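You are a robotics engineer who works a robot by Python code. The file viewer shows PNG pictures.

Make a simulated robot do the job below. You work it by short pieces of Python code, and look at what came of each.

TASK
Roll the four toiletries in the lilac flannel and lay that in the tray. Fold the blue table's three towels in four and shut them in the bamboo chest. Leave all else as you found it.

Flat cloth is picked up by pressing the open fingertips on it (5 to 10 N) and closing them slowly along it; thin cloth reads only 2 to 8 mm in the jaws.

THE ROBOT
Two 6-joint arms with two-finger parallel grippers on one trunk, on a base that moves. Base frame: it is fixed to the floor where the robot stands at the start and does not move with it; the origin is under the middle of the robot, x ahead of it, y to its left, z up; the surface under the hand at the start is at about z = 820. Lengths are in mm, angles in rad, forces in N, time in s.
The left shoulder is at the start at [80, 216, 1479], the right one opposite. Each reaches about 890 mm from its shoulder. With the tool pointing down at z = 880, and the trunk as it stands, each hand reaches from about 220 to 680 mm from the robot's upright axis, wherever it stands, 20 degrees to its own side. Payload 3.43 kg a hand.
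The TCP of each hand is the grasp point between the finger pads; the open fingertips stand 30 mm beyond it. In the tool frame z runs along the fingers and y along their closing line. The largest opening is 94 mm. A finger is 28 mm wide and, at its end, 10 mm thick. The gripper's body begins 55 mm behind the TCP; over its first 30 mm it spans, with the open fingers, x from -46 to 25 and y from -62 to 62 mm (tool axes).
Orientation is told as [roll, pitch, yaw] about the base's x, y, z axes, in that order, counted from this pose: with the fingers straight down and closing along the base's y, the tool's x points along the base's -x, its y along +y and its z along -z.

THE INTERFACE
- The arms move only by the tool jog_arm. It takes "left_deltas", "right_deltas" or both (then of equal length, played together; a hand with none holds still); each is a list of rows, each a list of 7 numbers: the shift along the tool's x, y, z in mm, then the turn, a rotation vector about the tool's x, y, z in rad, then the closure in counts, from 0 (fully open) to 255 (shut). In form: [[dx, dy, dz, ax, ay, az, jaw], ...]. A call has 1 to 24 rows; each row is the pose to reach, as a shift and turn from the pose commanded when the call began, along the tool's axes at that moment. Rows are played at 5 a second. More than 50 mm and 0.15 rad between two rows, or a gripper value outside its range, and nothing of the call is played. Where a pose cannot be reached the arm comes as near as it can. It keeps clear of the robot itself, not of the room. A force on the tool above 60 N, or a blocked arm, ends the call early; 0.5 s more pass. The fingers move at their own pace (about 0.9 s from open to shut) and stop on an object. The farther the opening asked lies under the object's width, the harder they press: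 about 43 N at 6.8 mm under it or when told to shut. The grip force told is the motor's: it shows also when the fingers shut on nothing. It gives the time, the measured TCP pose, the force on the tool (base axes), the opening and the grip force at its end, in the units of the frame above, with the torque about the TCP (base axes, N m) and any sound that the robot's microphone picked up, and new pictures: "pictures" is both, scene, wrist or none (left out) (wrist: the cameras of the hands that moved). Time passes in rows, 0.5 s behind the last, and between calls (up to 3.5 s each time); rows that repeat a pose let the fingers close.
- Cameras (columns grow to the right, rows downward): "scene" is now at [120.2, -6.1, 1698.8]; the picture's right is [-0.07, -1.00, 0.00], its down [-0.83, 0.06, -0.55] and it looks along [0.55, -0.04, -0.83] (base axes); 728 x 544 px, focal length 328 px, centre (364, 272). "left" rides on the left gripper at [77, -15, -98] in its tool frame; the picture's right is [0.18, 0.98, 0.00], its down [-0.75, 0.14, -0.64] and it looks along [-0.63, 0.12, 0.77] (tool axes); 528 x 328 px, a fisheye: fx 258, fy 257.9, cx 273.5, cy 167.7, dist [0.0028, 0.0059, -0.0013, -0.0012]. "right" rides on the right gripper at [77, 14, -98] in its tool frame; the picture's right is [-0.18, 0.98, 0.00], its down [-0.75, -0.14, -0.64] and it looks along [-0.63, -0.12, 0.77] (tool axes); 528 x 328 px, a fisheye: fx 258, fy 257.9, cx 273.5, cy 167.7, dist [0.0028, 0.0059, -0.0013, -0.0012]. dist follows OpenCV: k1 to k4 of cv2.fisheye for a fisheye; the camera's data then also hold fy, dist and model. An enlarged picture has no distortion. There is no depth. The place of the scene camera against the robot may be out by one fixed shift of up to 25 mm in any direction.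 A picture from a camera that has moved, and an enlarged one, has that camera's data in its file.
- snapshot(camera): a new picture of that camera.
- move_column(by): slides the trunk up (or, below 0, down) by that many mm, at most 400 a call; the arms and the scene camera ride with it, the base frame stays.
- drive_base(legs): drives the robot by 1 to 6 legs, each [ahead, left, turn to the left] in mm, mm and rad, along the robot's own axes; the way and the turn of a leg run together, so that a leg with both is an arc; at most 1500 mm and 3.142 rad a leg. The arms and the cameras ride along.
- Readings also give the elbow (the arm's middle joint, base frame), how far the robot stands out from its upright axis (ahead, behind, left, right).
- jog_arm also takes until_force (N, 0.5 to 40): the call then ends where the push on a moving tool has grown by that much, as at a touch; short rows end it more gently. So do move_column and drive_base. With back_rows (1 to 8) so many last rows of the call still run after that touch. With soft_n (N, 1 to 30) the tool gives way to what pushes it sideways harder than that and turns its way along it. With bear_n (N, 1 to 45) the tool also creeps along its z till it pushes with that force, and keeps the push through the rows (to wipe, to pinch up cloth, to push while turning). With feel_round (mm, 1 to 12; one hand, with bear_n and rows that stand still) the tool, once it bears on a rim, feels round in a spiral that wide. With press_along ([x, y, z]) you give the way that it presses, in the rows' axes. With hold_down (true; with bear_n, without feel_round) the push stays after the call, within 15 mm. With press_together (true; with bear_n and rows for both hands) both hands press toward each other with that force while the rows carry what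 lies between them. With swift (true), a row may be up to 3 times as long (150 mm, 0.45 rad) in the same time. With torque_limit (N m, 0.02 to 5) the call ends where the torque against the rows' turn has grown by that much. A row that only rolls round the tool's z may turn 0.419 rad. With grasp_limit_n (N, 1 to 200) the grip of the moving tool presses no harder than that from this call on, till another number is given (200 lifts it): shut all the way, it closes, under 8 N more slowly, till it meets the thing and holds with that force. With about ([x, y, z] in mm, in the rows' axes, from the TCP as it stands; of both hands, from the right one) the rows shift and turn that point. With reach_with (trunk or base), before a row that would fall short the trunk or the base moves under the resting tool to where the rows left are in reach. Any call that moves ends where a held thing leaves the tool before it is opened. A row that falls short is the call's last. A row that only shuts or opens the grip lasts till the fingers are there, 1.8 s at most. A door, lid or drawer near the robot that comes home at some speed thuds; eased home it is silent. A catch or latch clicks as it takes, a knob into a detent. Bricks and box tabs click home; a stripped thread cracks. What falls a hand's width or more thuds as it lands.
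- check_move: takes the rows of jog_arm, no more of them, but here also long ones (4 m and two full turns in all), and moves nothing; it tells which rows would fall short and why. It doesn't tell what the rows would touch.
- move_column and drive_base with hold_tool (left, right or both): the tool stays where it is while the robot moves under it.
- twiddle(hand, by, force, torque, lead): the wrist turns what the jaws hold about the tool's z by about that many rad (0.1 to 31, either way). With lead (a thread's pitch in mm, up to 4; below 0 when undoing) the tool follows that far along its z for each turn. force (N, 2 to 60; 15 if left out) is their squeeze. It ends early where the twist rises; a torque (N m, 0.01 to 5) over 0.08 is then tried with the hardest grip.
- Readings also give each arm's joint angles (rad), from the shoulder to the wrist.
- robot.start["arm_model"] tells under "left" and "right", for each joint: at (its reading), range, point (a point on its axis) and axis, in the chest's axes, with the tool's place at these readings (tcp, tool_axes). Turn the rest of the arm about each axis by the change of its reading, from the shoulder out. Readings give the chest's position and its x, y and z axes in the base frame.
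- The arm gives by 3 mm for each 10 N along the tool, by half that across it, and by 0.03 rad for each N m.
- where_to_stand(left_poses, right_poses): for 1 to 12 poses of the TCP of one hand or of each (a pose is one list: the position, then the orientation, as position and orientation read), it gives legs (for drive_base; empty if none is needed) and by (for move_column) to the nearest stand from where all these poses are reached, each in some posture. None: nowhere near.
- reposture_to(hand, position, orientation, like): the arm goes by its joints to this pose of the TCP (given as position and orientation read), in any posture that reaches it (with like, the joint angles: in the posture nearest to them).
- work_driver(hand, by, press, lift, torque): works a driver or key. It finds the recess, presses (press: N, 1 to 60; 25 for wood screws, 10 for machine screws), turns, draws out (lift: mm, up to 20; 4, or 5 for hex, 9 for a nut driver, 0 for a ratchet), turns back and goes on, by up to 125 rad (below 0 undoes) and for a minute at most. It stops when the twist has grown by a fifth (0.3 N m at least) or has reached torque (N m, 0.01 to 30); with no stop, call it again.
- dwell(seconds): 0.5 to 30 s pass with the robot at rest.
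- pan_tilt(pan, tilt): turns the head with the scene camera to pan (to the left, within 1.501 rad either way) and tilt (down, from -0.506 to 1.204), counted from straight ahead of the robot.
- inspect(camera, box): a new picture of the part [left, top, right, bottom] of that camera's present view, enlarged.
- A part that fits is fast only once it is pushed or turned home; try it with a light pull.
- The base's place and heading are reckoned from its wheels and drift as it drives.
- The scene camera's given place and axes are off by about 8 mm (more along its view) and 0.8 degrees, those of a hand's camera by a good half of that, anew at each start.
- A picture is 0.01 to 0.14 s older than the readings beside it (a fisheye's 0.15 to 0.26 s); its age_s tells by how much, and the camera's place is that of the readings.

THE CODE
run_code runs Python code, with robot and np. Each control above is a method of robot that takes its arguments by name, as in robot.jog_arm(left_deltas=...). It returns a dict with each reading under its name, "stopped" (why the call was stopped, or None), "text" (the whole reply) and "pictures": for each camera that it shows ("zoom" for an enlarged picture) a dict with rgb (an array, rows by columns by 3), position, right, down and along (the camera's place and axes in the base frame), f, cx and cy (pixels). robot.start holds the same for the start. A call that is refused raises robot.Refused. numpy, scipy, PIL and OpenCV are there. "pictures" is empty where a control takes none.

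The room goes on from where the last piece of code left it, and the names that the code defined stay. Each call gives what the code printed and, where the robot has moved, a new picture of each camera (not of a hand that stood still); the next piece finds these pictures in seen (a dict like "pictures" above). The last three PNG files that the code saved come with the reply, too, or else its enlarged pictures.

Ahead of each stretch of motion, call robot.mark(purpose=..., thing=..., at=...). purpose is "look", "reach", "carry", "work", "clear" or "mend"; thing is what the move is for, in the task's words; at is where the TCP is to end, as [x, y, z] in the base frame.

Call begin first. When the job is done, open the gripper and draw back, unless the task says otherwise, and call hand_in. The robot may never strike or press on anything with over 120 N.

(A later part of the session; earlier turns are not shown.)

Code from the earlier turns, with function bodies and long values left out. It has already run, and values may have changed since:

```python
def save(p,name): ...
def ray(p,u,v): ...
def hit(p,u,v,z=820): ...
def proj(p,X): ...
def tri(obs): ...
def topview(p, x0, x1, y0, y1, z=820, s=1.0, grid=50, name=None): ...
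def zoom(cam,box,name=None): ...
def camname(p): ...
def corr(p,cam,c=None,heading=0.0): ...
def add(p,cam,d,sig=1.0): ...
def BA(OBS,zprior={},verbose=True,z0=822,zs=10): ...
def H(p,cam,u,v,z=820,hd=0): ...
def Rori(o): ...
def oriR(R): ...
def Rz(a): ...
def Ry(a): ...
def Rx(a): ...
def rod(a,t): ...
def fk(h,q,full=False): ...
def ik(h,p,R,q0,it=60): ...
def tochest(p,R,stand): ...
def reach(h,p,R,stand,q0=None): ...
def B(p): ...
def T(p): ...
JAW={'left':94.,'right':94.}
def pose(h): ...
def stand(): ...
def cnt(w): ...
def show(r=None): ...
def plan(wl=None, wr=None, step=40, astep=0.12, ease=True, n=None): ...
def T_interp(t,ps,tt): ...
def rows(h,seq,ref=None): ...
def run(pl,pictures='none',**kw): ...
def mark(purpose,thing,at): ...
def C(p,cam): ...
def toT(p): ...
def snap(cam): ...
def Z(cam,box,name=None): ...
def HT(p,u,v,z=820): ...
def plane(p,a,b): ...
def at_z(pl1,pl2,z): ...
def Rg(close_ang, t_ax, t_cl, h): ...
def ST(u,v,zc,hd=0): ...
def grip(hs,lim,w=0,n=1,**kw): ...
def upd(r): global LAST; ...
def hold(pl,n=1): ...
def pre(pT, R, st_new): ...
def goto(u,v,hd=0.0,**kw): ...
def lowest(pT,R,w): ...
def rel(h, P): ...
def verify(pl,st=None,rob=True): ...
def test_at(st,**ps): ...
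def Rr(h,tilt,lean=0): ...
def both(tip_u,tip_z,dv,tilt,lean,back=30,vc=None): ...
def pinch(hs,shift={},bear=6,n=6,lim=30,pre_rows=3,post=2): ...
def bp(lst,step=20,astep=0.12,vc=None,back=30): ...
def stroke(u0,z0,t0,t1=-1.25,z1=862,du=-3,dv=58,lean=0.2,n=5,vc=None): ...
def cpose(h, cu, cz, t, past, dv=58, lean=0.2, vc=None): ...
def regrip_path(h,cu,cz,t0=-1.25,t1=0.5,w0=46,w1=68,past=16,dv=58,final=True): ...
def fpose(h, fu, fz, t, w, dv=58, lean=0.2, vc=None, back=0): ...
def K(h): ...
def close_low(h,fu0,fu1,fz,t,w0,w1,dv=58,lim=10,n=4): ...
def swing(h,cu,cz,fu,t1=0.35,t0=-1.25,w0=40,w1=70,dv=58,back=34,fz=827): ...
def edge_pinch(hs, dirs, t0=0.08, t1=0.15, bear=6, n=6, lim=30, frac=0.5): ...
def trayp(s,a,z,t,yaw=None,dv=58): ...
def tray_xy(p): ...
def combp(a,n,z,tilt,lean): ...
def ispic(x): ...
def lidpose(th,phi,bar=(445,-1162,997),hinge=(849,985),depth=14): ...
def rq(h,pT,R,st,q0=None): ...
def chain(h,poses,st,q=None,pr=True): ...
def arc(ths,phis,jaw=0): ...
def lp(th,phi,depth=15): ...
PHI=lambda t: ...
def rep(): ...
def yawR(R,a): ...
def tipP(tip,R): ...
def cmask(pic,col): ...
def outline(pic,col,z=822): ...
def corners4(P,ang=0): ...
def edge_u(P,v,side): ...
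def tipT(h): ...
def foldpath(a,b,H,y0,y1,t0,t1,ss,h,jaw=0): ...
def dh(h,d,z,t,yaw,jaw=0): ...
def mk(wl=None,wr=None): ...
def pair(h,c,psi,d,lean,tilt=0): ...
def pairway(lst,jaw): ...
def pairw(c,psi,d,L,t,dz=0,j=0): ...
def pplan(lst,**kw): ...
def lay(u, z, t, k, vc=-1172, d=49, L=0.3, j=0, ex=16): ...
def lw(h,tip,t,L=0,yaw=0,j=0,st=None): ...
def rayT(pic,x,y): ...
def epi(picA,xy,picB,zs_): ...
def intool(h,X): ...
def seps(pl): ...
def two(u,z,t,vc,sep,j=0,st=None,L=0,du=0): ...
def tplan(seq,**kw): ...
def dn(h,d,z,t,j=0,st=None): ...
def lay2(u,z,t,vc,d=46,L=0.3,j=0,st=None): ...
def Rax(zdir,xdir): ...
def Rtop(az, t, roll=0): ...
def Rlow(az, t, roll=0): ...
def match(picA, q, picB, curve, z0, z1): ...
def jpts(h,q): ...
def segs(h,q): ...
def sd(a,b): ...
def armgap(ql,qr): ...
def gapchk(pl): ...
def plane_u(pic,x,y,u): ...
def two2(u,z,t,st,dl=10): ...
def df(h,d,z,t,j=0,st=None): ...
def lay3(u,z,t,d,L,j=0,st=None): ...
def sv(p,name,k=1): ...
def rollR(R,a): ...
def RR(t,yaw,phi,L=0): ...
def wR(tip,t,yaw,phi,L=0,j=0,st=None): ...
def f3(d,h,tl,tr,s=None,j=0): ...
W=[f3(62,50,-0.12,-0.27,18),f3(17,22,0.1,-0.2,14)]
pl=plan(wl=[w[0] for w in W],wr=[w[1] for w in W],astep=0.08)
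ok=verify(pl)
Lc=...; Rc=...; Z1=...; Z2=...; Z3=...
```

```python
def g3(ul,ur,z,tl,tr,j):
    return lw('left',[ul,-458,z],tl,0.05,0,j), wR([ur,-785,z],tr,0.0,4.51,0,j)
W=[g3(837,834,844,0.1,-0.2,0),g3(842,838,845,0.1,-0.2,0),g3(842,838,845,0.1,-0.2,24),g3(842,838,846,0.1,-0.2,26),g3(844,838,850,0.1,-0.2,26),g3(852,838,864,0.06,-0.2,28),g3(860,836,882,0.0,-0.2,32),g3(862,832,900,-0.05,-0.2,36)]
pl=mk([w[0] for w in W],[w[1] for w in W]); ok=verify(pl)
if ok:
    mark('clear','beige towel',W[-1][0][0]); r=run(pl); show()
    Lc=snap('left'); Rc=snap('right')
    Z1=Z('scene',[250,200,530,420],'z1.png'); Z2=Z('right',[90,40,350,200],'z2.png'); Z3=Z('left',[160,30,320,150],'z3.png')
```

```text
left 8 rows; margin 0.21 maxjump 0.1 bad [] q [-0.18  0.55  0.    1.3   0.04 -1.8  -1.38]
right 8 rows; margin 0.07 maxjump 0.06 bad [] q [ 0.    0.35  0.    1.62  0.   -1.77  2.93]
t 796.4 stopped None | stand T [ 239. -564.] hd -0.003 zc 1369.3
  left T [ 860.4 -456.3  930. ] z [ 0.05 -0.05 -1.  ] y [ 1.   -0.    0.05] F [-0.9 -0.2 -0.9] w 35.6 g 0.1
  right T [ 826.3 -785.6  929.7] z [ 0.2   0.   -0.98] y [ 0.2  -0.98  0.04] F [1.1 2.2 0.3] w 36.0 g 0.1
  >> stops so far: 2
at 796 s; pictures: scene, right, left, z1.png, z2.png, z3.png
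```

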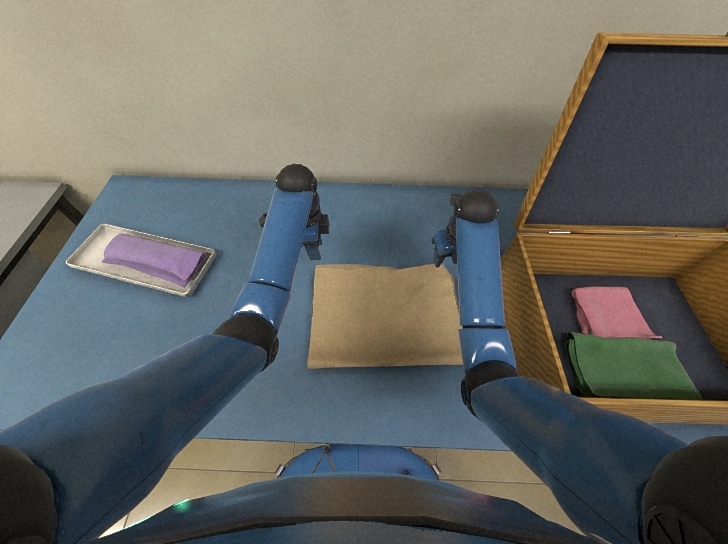

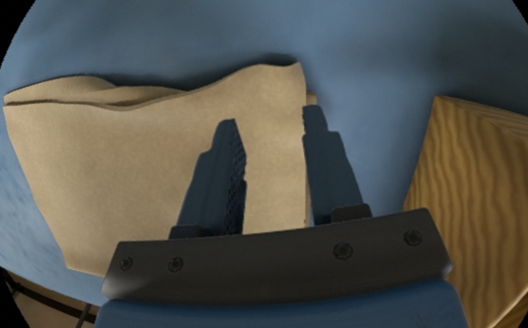

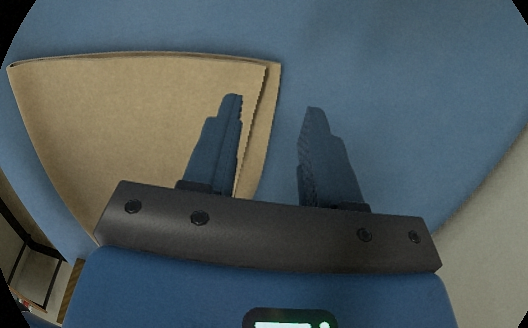

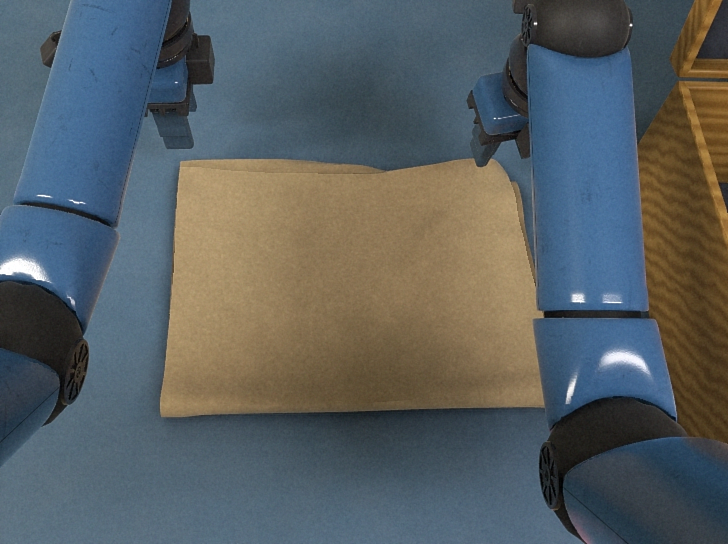

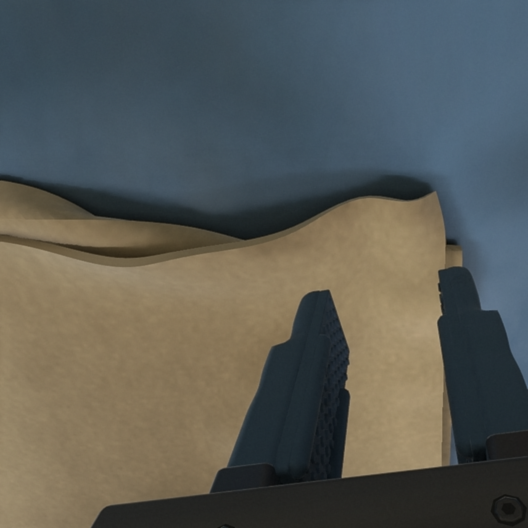

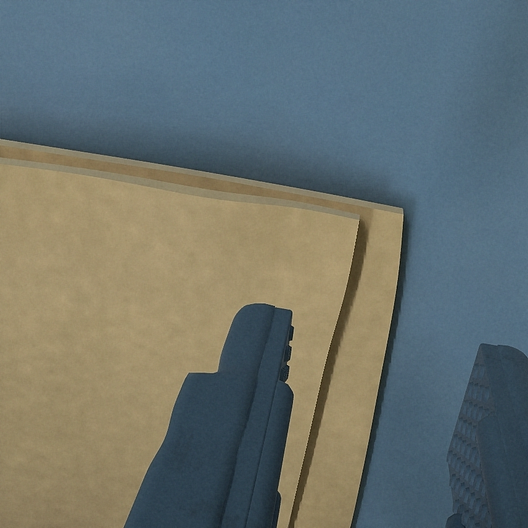

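```python
for n_,q in (('FL bottom',(180,162)),('FL top',(182,168)),('NL',(161,416)),('near mid',(360,412)),('NR',(540,407)),('far top mid',(340,173)),('far bottom mid',(340,164)),('FR top',(500,163)),('FR bottom',(517,183)),('right side',(530,290))): print(n_,HT(Z1,*q,827))
print('left cam',HT(Z3,403,209,824),HT(Z3,359,218,829),HT(Lc,8,67,828))
print('right cam',HT(Z2,437,190,830),HT(Z2,461,247,828),HT(Z2,450,440,828))
cP=np.array([718,-626.]); dP=110
Lw=[lw('left',[850,-520,900],0,0.03,-0.55,50),lw('left',[835,-595,885],0,0.0,-1.15,66),lw('left',[cP[0]+dP,cP[1],858],0,0.04,-np.pi/2,72),lw('left',[cP[0]+dP,cP[1],834],0,0.04,-np.pi/2,72,12)]
Rw=[wR([730,-765,900],-0.12,0,3.5,0,50),wR([640,-700,885],-0.03,0,2.45,0,66),wR([cP[0]-dP,cP[1],858],-0.06,0,np.pi/2,0,72),wR([cP[0]-dP,cP[1],834],-0.06,0,np.pi/2,0,72,12)]
pl=plan(wl=Lw,wr=Rw,astep=0.14); ok=verify(pl); gapchk(pl); print(seps(pl))
```

```text
FL bottom [ 863.4 -447.4  827. ]
FL top [ 855.4 -450.3  827. ]
NL [ 579.2 -454.1  827. ]
near mid [ 584.4 -638.9  827. ]
NR [ 590.6 -807.9  827. ]
far top mid [ 850.9 -626.1  827. ]
far bottom mid [ 863.  -626.3  827. ]
FR top [ 866.6 -806.1  827. ]
FR bottom [ 840.1 -821.5  827. ]
right side [ 710.7 -816.5  827. ]
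left cam [ 868.7 -445.8  824. ] [ 857.  -448.3  829. ] [ 578.1 -454.8  828. ]
right cam [ 867.6 -805.8  830. ] [ 841.1 -820.2  828. ] [ 718.2 -825.5  828. ]
left 25 rows; margin 0.19 maxjump 0.06 bad [] q [-0.49  0.73  0.    0.77  0.02 -1.54 -2.65]
right 25 rows; margin 0.0 maxjump 0.13 bad [13, 14, 15] q [-0.52 -0.09  0.    1.98 -0.03 -1.83  0.51]
arm gap (21, [(116, 'fore', 'fore'), (116, 'fore', 'hand'), (157, 'upper', 'fore')]) end (121, 'fore', 'fore')
[325, 318, 310, 303, 295, 287, 280, 273, 265, 256, 248, 240, 233, 227, 224, 221, 218, 216, 216, 217, 219, 220, 220, 220, 220]
at 796 s; pictures: scene
```

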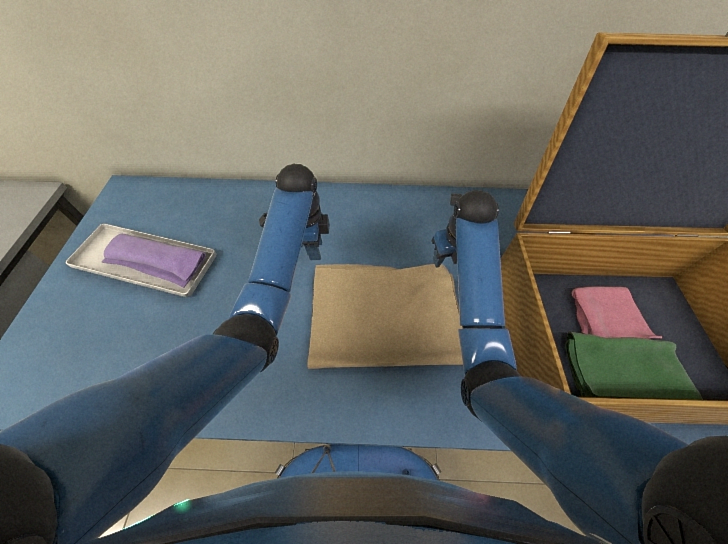

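```python
psi=-np.pi/2+0.028; PF=np.array([829.,-626.]); PN=np.array([611.,-632.])
Lw=[lw('left',[850,-520,890],0,0.03,-0.55,50),lw('left',[835,-595,875],0,0.0,-1.15,66),lw('left',[*PF,856],0,0.04,psi,72),lw('left',[*PF,833],0,0.04,psi,72,12)]
Rw=[wR([735,-765,890],-0.17,0,3.5,0,50),wR([650,-700,872],-0.12,0,2.45,0,66),wR([*PN,856],-0.06,0.028,np.pi/2,0,72),wR([*PN,833],-0.06,0.028,np.pi/2,0,72,12)]
pl=plan(wl=Lw,wr=Rw,astep=0.145); ok=verify(pl); gapchk(pl)
if ok:
    mark('reach','beige towel',Lw[-1][0]); r=run(pl); show()
    Z1=Z('scene',[270,200,510,400],'z1.png')
```

```text
left 24 rows; margin 0.21 maxjump 0.07 bad [] q [-0.48  0.74  0.    0.76  0.02 -1.54 -2.63]
right 24 rows; margin 0.1 maxjump 0.14 bad [] q [-0.5  -0.1   0.    1.98 -0.03 -1.83  0.46]
arm gap (21, [(121, 'fore', 'fore'), (121, 'fore', 'hand'), (165, 'upper', 'fore')]) end (125, 'fore', 'fore')
t 801.9 stopped None | stand T [ 239. -564.] hd -0.003 zc 1369.4
  left T [ 831.7 -626.6  862. ] z [-0.04  0.   -1.  ] y [ 0.03 -1.   -0.  ] F [ 1.  -0.2  0.9] w 69.8 g 0.2
  right T [ 609.6 -631.3  863.8] z [ 0.06  0.   -1.  ] y [-0.03  1.    0.  ] F [0.5 2.7 5.2] w 68.8 g 0.1
  >> stops so far: 2
at 802 s; pictures: scene, right, left, z1.png
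```

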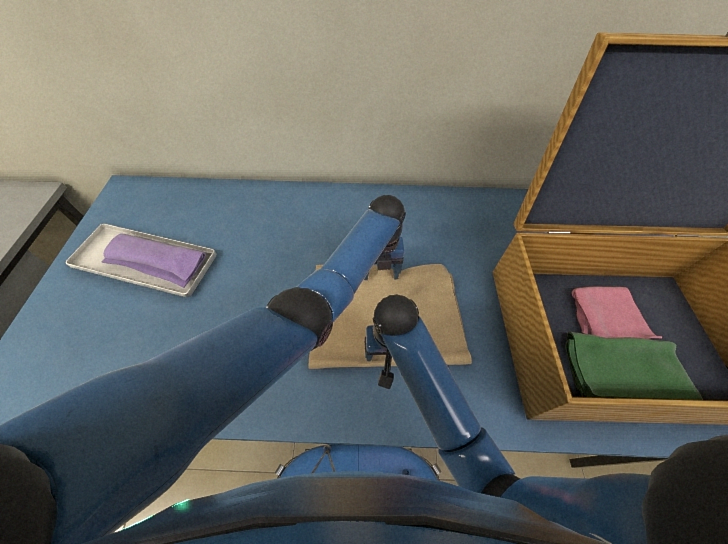

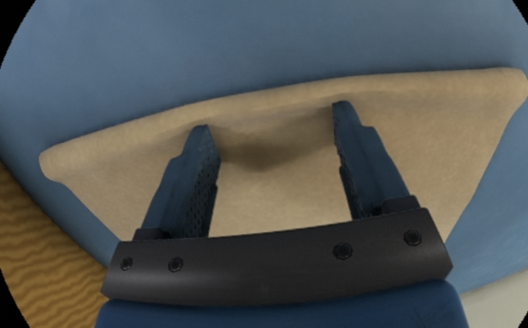

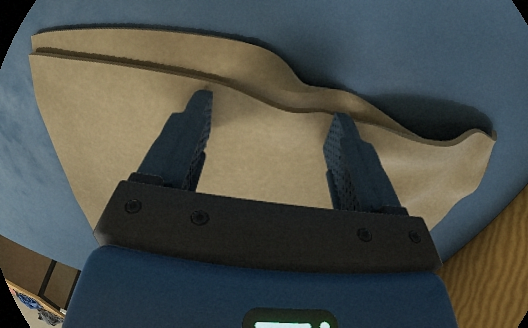

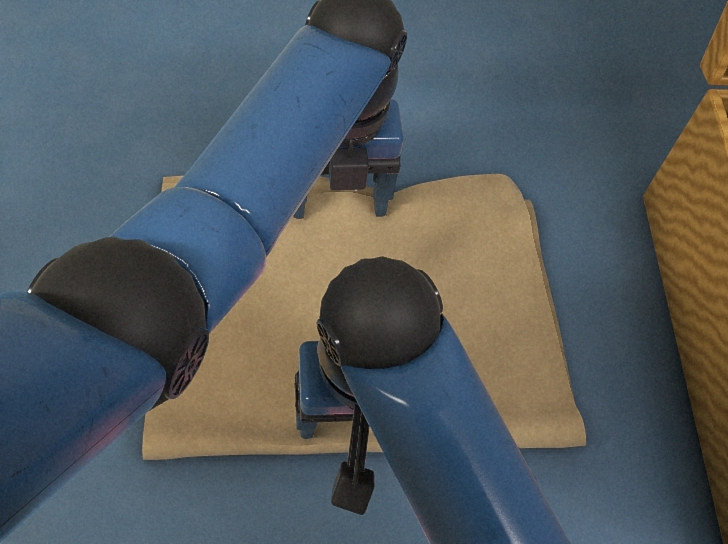

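```python
Za=Z('left',[220,20,400,150],'z1.png'); Zb=Z('left',[360,70,520,200],'z2.png'); Zc=Z('left',[20,10,240,130],'z3.png')
```

```text
at 802 s; pictures: z1.png, z2.png, z3.png
```

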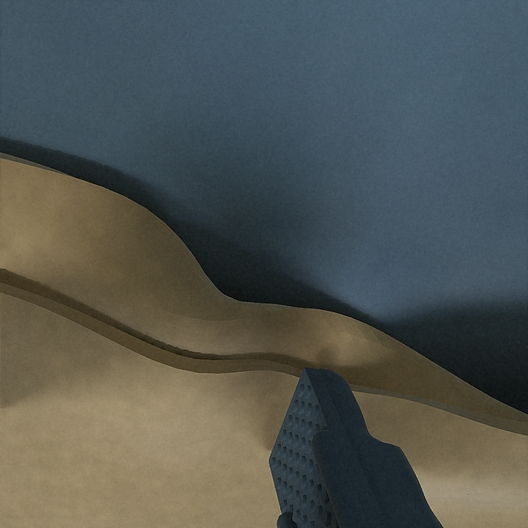

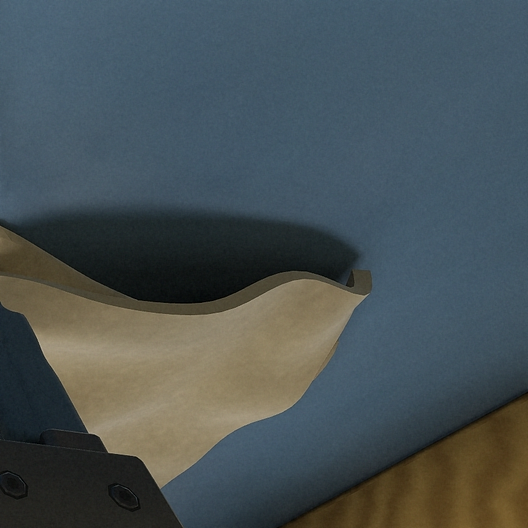

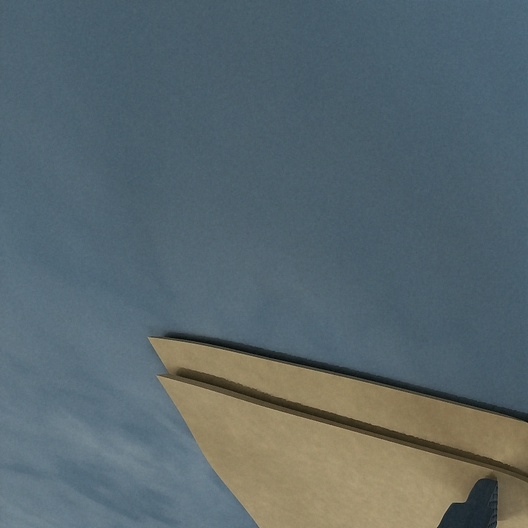

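```python
PF=np.array([804.,-627.])
Lw=[lw('left',[824,-626,838],0,0.06,psi,72),lw('left',[810,-627,838],0,0.1,psi,72),lw('left',[*PF,834],0,0.11,psi,72),lw('left',[*PF,831],0,0.11,psi,72)]
pl=mk(wl=Lw); ok=verify(pl); gapchk(pl)
if ok:
    mark('reach','beige towel',Lw[-1][0]); r=run(pl)
    JAW['left']=72; JAW['right']=72
    mark('work','beige towel',Lw[-1][0]); r=pinch(['left','right'],bear=8,n=8); show()
    Z1=Z('scene',[270,200,510,400],'z1.png')
```

```text
left 4 rows; margin 0.38 maxjump 0.05 bad [] q [-0.49  0.7   0.    0.82  0.06 -1.62 -2.62]
arm gap (3, [(120, 'fore', 'fore'), (120, 'fore', 'hand'), (170, 'upper', 'fore')]) end (120, 'fore', 'fore')
t 811.0 stopped stopped in row 9 (left hand): the held thing left the tool; the commanded pose is now the measured one | stand T [ 239. -564.] hd -0.003 zc 1369.2
  left T [ 807.1 -628.9  858.7] z [-0.11 -0.   -0.99] y [ 0.02 -1.    0.  ] F [-2.   1.1  2.5] w 17.1 g 5.7
  right T [ 609.8 -630.6  858.7] z [ 0.05  0.01 -1.  ] y [-0.03  1.    0.  ] F [1.5 1.9 3.1] w 17.7 g 4.9
  >> stops so far: 2
  >> stopped in row 9 (left hand): the held thing left the tool; the commanded pose is now the measured one
at 811 s; pictures: scene, right, left, z1.png
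```

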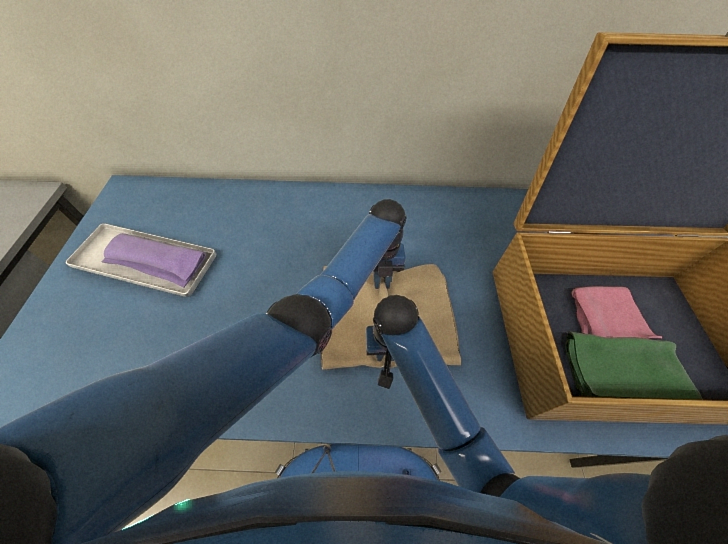

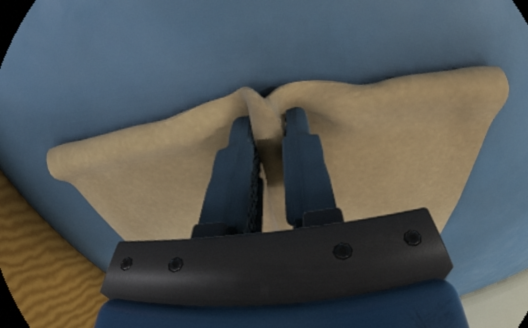

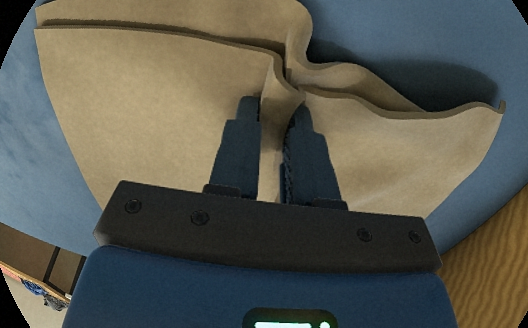

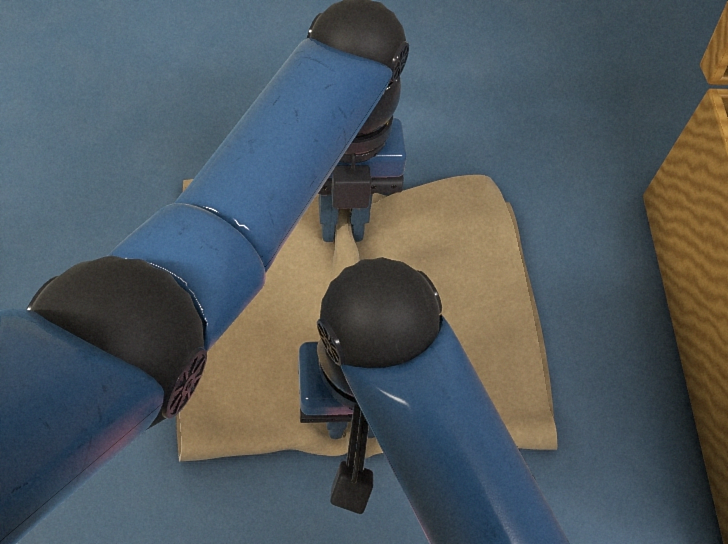

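```python
r=grip(['left','right'],30); show()
Za=Z('left',[200,20,360,180],'z1.png'); Zb=Z('right',[190,40,350,200],'z2.png')
```

```text
t 812.1 stopped None | stand T [ 239. -564.] hd -0.003 zc 1369.4
  left T [ 807.3 -629.1  858.7] z [-0.11 -0.01 -0.99] y [ 0.02 -1.    0.  ] F [-0.8 -0.2  2.7] w 13.3 g 23.3
  right T [ 609.7 -630.3  858.7] z [ 0.06  0.01 -1.  ] y [-0.03  1.    0.01] F [2.2 2.2 3.1] w 14.3 g 22.8
  >> stops so far: 2
at 812 s; pictures: scene, right, left, z1.png, z2.png
```

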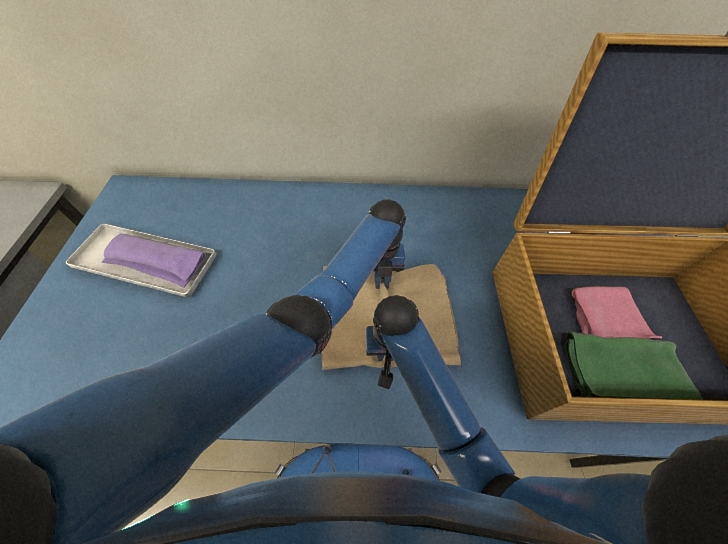

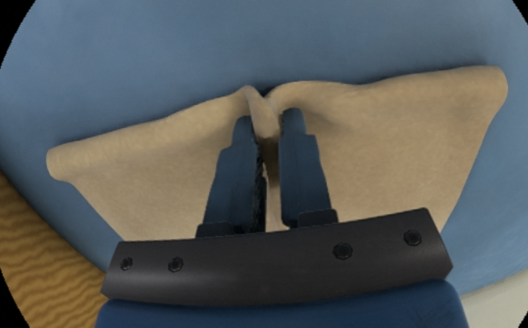

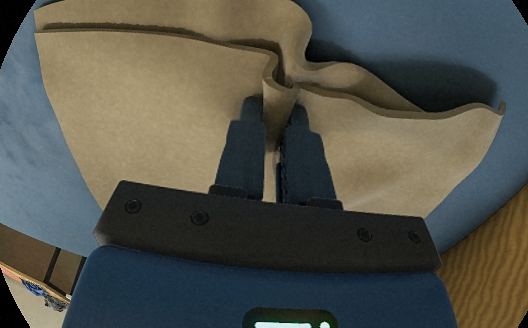

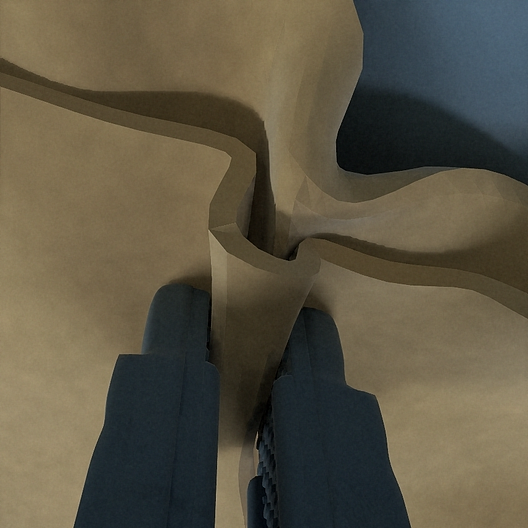

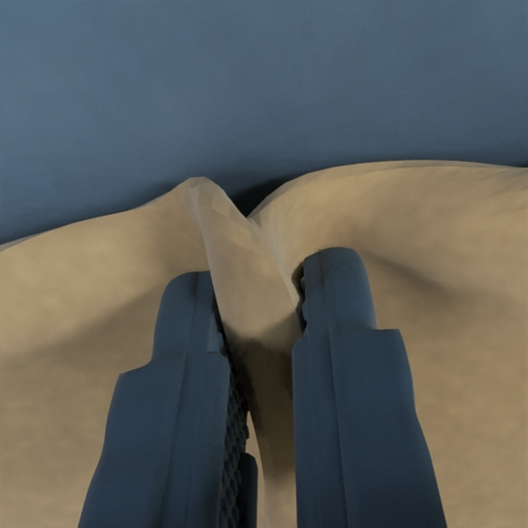

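```python
p,R=pose('left'); mark('work','beige towel',T(p)+[0,0,132])
r=upd(robot.move_column(by=132)); show()
Z1=Z('scene',[290,220,490,390],'z1.png')
```

```text
t 814.3 stopped None | stand T [ 239. -564.] hd -0.003 zc 1501.4
  left T [ 808.1 -628.8  988.1] z [-0.11 -0.   -0.99] y [ 0.02 -1.    0.  ] F [-1.8  0.7 -2.8] w 12.4 g 23.3
  right T [ 610.4 -631.6  988.7] z [ 0.05  0.01 -1.  ] y [-0.03  1.    0.01] F [0.3 1.  0.3] w 13.9 g 23.9
  >> stops so far: 2
at 814 s; pictures: scene, right, left, z1.png
```

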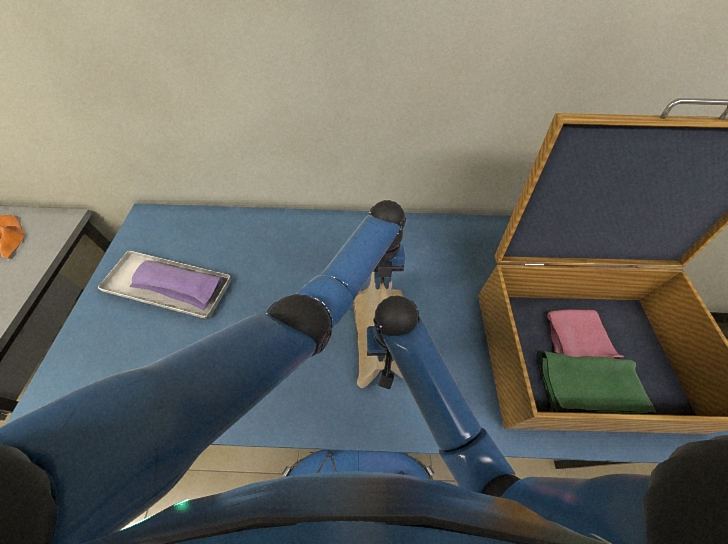

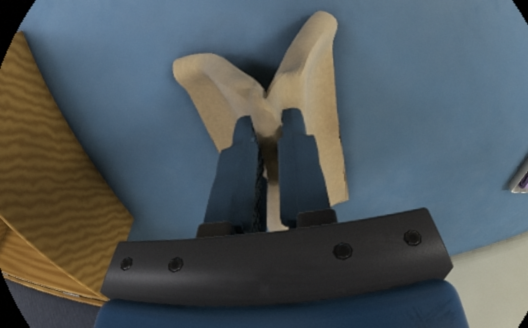

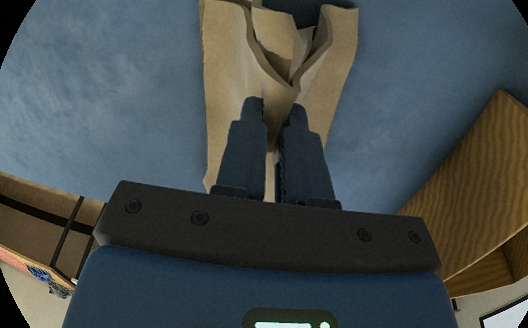

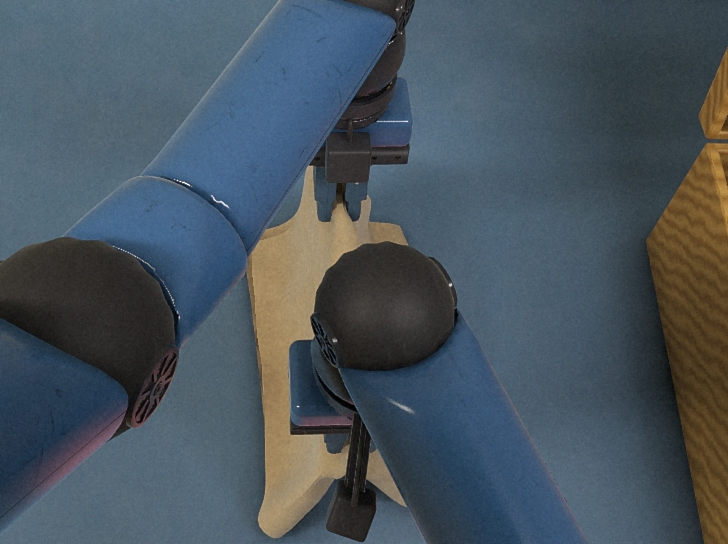

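```python
tl,tr=tipT('left'),tipT('right'); dP=np.linalg.norm((tl-tr)[:2])/2; print(tl,tr,dP)
dP=96
pl=pplan([([715,-622,1010],-1.45,dP,0.09,-0.05,0),([735,-600,1085],-0.95,dP,0.08,-0.3,0),([750,-575,1160],-0.4,dP,0.08,-0.58,0),([750,-564,1205],0,dP,0.08,-0.72,0)],step=25,astep=0.1)
ok=verify(pl); gapchk(pl); print(seps(pl))
if ok:
    mark('carry','beige towel',[735,-468,1225]); r=run(pl); show()
    Z1=Z('scene',[270,190,470,390],'z1.png')
```

```text
[ 804.74733865 -628.96643398  958.28802302] [ 611.9839973  -631.33537411  958.74128486] 96.38894859393899
left 20 rows; margin 0.13 maxjump 0.13 bad [] q [-0.34  0.11  0.    2.41 -0.15 -1.8  -1.35]
right 20 rows; margin 0.0 maxjump 0.11 bad [3, 4, 5, 6, 7, 8, 9, 10, 11] q [-0.36  0.11  0.    2.4  -0.16 -1.8  -1.34]
check: right hand would fall short: row 5, 6, 7, 8, 9, 10, 11, 12 (row 5: joint 5 at its end (1 is at the shoulder); short by 14.0 mm and 0.087 rad; another posture of the arm reaches the last pose; with reach_with the robot looks for a place from which the rows are in reach)
arm gap (1, [(122, 'fore', 'fore'), (122, 'fore', 'hand'), (172, 'upper', 'fore')]) end (208, 'hand', 'hand')
[193, 193, 192, 189, 188, 188, 189, 191, 192, 193, 193, 193, 193, 193, 192, 191, 191, 191, 192, 192]
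at 815 s; pictures: scene
```

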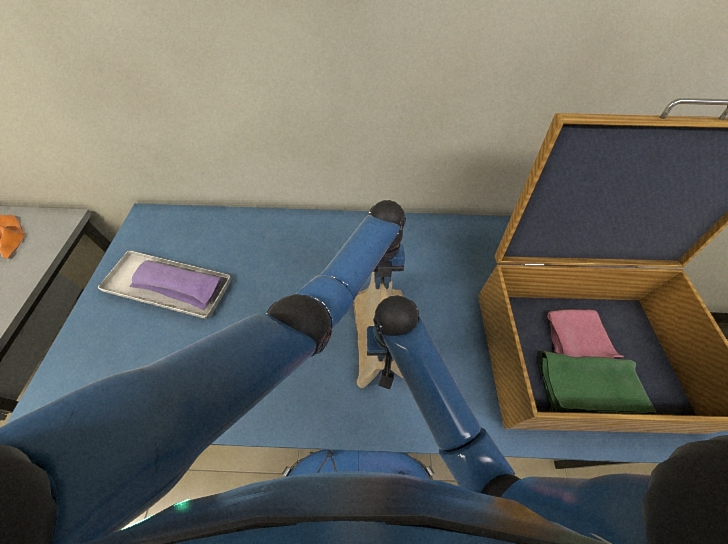

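```python
cands=[[([735,-618,1000],-1.4,dP,0.17,-0.05,0),([765,-596,1050],-0.95,dP,0.2,-0.32,0),([765,-575,1130],-0.4,dP,0.14,-0.6,0),([750,-564,1205],0,dP,0.08,-0.72,0)],
       [([730,-615,1000],-1.35,dP,0.2,-0.1,0),([750,-596,1035],-0.85,dP,0.22,-0.38,0),([755,-575,1110],-0.35,dP,0.14,-0.62,0),([750,-564,1205],0,dP,0.08,-0.72,0)]]
for c_ in cands:
    pl=pplan(c_,step=25,astep=0.1); ok=verify(pl); gapchk(pl); print(max(seps(pl)))
    if ok: break
if ok:
    mark('carry','beige towel',[735,-468,1225]); r=run(pl); show()
    Z1=Z('scene',[270,190,470,390],'z1.png')
```

```text
left 20 rows; margin 0.16 maxjump 0.12 bad [] q [-0.34  0.11  0.    2.41 -0.15 -1.8  -1.35]
right 20 rows; margin 0.14 maxjump 0.1 bad [] q [-0.36  0.11  0.    2.4  -0.16 -1.8  -1.34]
arm gap (1, [(140, 'fore', 'fore'), (140, 'fore', 'hand'), (172, 'upper', 'fore')]) end (208, 'hand', 'hand')
194
t 819.6 stopped None | stand T [ 239. -564.] hd -0.003 zc 1501.4
  left T [ 729.4 -466.2 1229.1] z [ 0.65 -0.08 -0.75] y [ 0.76 -0.    0.66] F [-2.2  0.6 -2.4] w 8.4 g 24.4
  right T [ 728.9 -662.1 1229.1] z [ 0.66  0.08 -0.75] y [-0.75  0.   -0.66] F [ 0.7  0.8 -1. ] w 9.0 g 23.1
  >> stops so far: 2
at 820 s; pictures: scene, right, left, z1.png
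```

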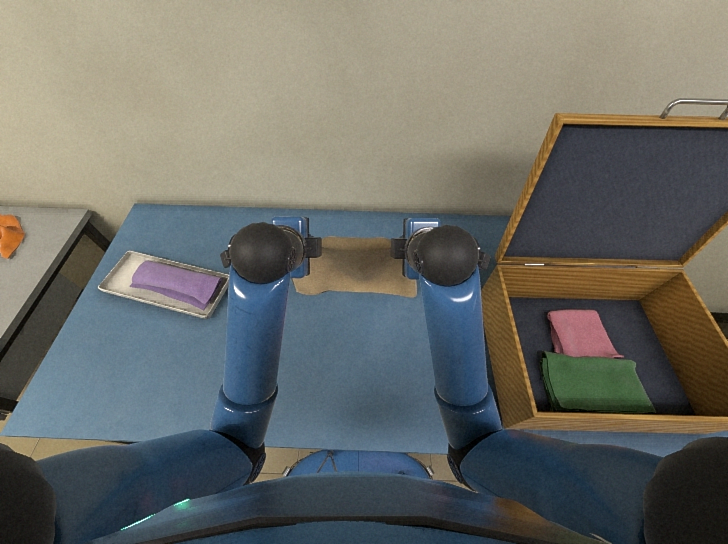

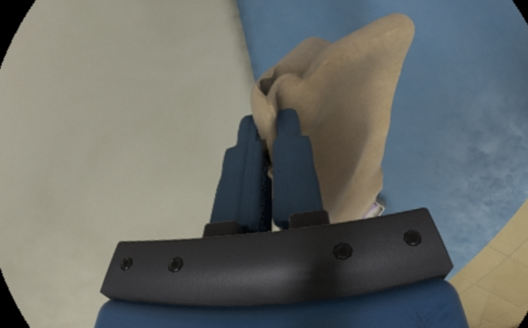

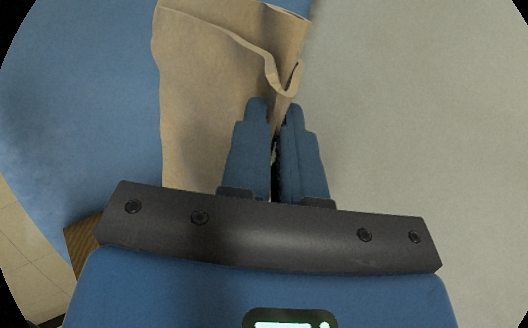

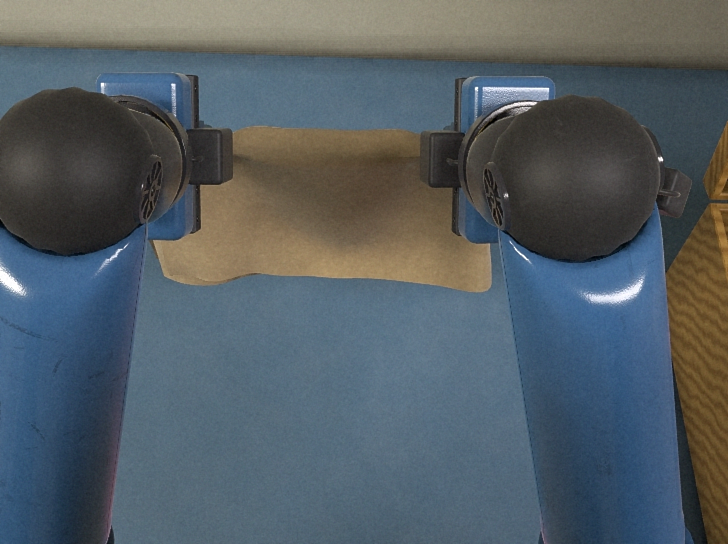

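```python
Za=Z('left',[140,0,330,170],'z1.png'); Zb=Z('right',[230,0,430,190],'z2.png'); Zc=Z('scene',[280,225,430,305],'z3.png')
```

```text
at 821 s; pictures: z1.png, z2.png, z3.png
```

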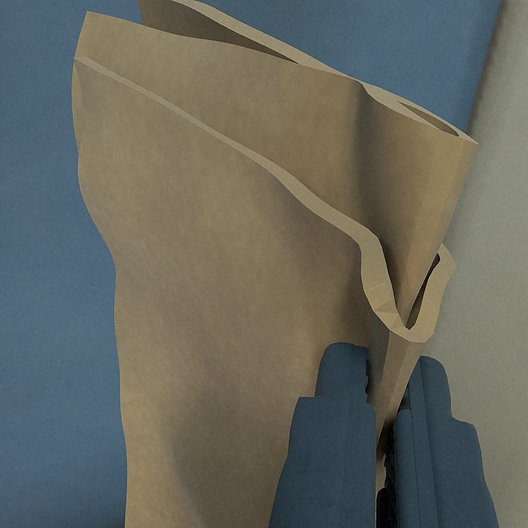

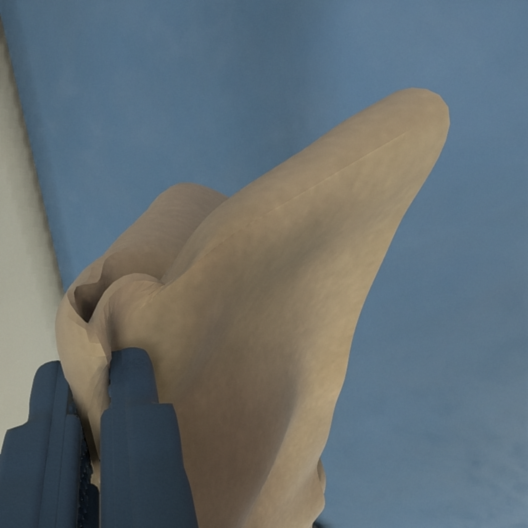

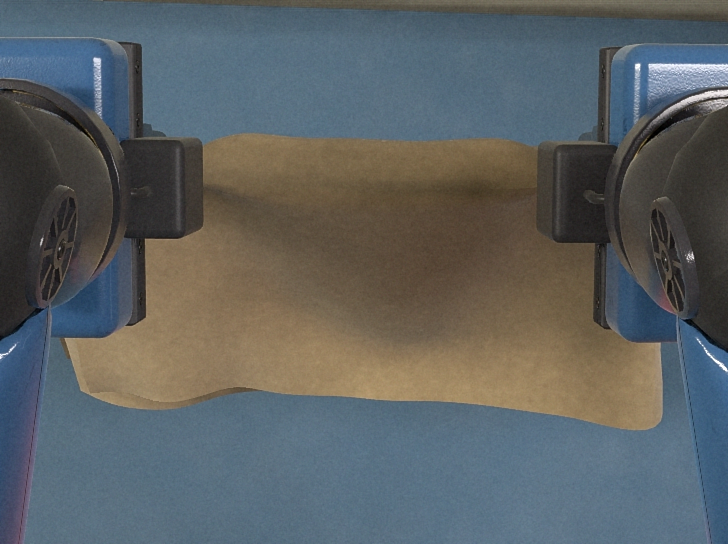

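```python
mark('carry','beige towel',[730,-1045,1229])
r=goto(240,-1145); show()
S=snap('scene'); sv(S,'s.png',2)
```

```text
t 825.2 stopped None | stand T [  246. -1131.] hd 0.015 zc 1501.4
  left T [  733.9 -1023.3  1228.9] z [ 0.66 -0.06 -0.75] y [0.75 0.01 0.66] F [0.2 1.4 0.4] w 8.4 g 24.4
  right T [  736.9 -1218.9  1229.1] z [ 0.66  0.08 -0.75] y [-0.75 -0.01 -0.66] F [-2.3  1.4 -0.3] w 9.0 g 21.9
  >> stops so far: 2
at 825 s; pictures: scene, right, left, s.png
```

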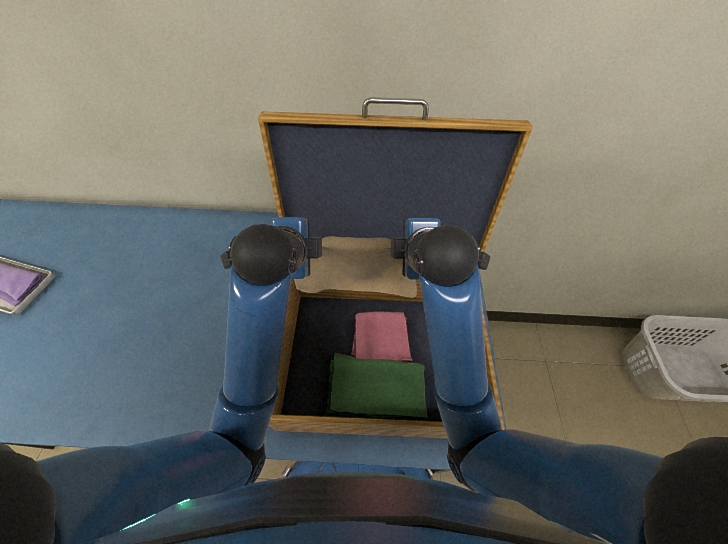

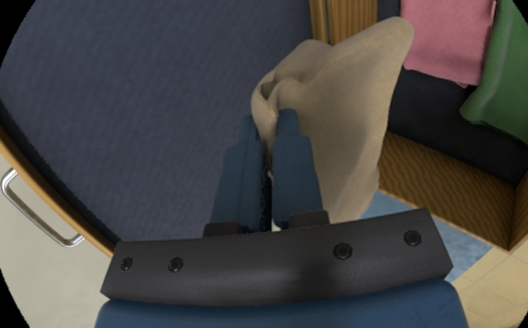

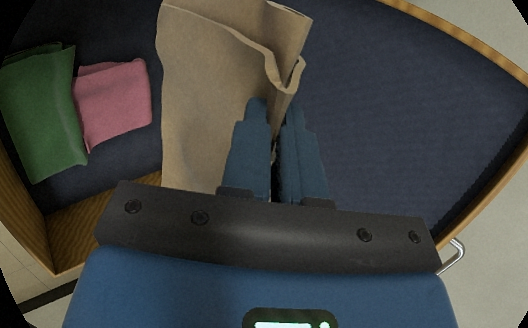

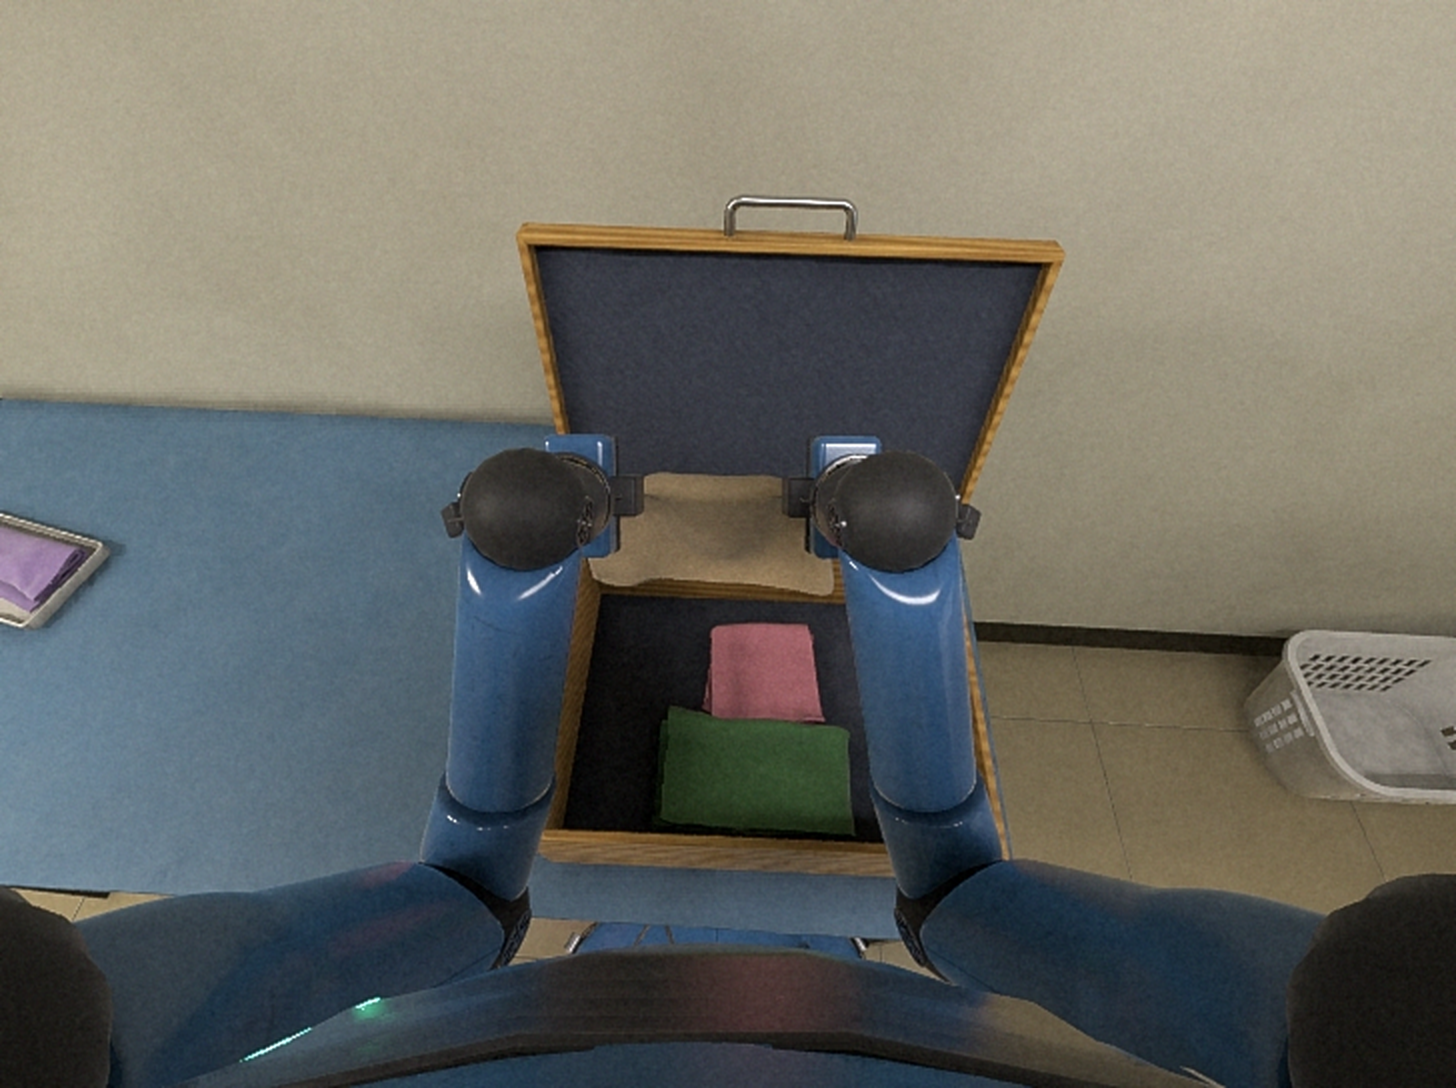

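```python
h2=lambda x,y,z: HT(S,x/2,y/2,z)
print('floor FL',h2(600,594,831),'floor NL',h2(568,830,831),'floor far mid',h2(840,603,831))
print('near rim inner',h2(560,830,997),h2(880,845,997),'outer',h2(560,848,997))
print('right rim',h2(985,760,997),h2(972,660,997))
print('pink',h2(712,625,848),h2(808,626,848),h2(822,720,848),h2(708,712,848))
print('green',h2(670,707,848),h2(848,728,848),h2(853,832,848),h2(660,820,848))
Lc=snap('left'); Rc=snap('right')
print('left cam far right floor',HT(Lc,45,215,831),'rim',HT(Lc,56,273,997))
print('right cam',HT(Rc,521,246,997))
X,e=tri([(S,833/2,592/2),(Rc,409,20)]); print('lower right corner',np.round(X),e)
X,e=tri([(S,600/2,582/2),(Lc,158,12)]); print('lower left corner',np.round(X),e)
print(tipT('left'),tipT('right'))
```

```text
floor FL [ 837.9 -944.4  831. ] floor NL [ 504.6 -946.5  831. ] floor far mid [  831.9 -1308.9   831. ]
near rim inner [ 477.8 -974.5  997. ] [  470.7 -1296.6   997. ] outer [ 461.2 -977.1  997. ]
right rim [  557.1 -1418.7   997. ] [  672.2 -1425.8   997. ]
pink [  782.  -1116.7   848. ] [  783.9 -1256.2   848. ] [  645.5 -1268.4   848. ] [  652.8 -1115.5   848. ]
green [  658.5 -1064.    848. ] [  635.5 -1302.5   848. ] [  507.  -1298.3   848. ] [  515.7 -1061.4   848. ]
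left cam far right floor [  477.5 -1410.9   831. ] rim [  481.8 -1395.1   997. ]
right cam [ 478.2 -972.1  997. ]
lower right corner [  720. -1255.  1068.] [array([-0.2, -0.3]), array([ 0.7, -0.4])]
lower left corner [ 737. -991. 1051.] [array([ 0.4, -0.7]), array([-1.6, -0.8])]
[  753.74093212 -1025.25336602  1206.44309967] [  756.63361055 -1216.37152167  1206.66292664]
at 826 s; pictures: none, as the robot has not moved
```

```python
vv=-1182; ywc=-0.02; dP=95.5
W=[lay3(680,1130,-0.6,dP,0.08,0,30),lay3(590,1052,-0.4,dP,0.08,0,28),lay3(556,1018,-0.27,dP,0.08,0,14),lay3(574,997,-0.2,dP,0.08,0,12),lay3(618,960,-0.05,dP,0.08,0,18),lay3(668,914,0.08,dP,0.08,0,18),lay3(710,877,0.18,dP,0.08,0,14)]
pl=plan(wl=[w[0] for w in W],wr=[w[1] for w in W],astep=0.08); ok=verify(pl); gapchk(pl); print(seps(pl))
for h in pl:
    cam=[T(p+R@np.array([77,0,-98.])) for p,R,j in pl[h]]; wr_=[T(p-215*R[:,2]) for p,R,j in pl[h]]
    print(h,np.round(cam[-1]),np.round(wr_[-1]),np.round(cam[len(cam)//2]))
```

```text
left 27 rows; margin 0.16 maxjump 0.09 bad [] q [-0.36  0.3   0.    1.2   0.13 -1.65 -1.24]
right 27 rows; margin 0.05 maxjump 0.09 bad [] q [-0.1   0.19  0.    1.35  0.1  -1.71 -1.42]
arm gap (1, [(206, 'hand', 'hand'), (226, 'fore', 'hand'), (226, 'hand', 'fore')]) end (207, 'hand', 'hand')
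[191, 191, 191, 191, 191, 191, 191, 191, 191, 191, 191, 191, 191, 191, 191, 191, 191, 191, 191, 191, 191, 191, 191, 191, 191, 191, 191]
left [  735. -1000.   996.] [  756. -1068.  1117.] [ 546. -999. 1121.]
right [  728. -1365.   996.] [  751. -1298.  1117.] [  538. -1364.  1121.]
at 826 s; pictures: scene
```

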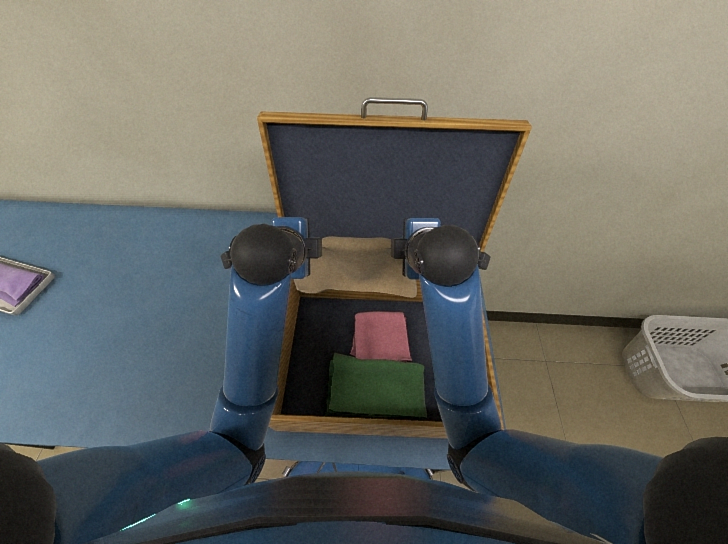

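```python
k=[i for i,(p,R,j) in enumerate(pl['left']) if (T(p+30*R[:,2]))[2]<966][0]+1
pa={h:s[:k] for h,s in pl.items()}; pb={h:s[k:] for h,s in pl.items()}
mark('carry','beige towel',W[-1][0][0]); r=run(pa); show()
Z1=Z('scene',[300,290,470,430],'z1.png'); Za=Z('left',[60,0,340,200],'z2.png'); Zb=Z('right',[220,0,500,200],'z3.png')
```

```text
t 830.7 stopped None | stand T [  249. -1128.] hd 0.017 zc 1501.4
  left T [  618.  -1085.    990.6] z [ 0.06 -0.08 -0.99] y [ 1.   -0.02  0.06] F [-0.9 -0.3 -1.2] w 8.1 g 22.8
  right T [  614.2 -1280.7   990.4] z [ 0.06  0.08 -1.  ] y [-1.    0.02 -0.06] F [-0.4  2.4  0. ] w 8.4 g 23.5
  >> stops so far: 2
at 831 s; pictures: scene, right, left, z1.png, z2.png, z3.png
```

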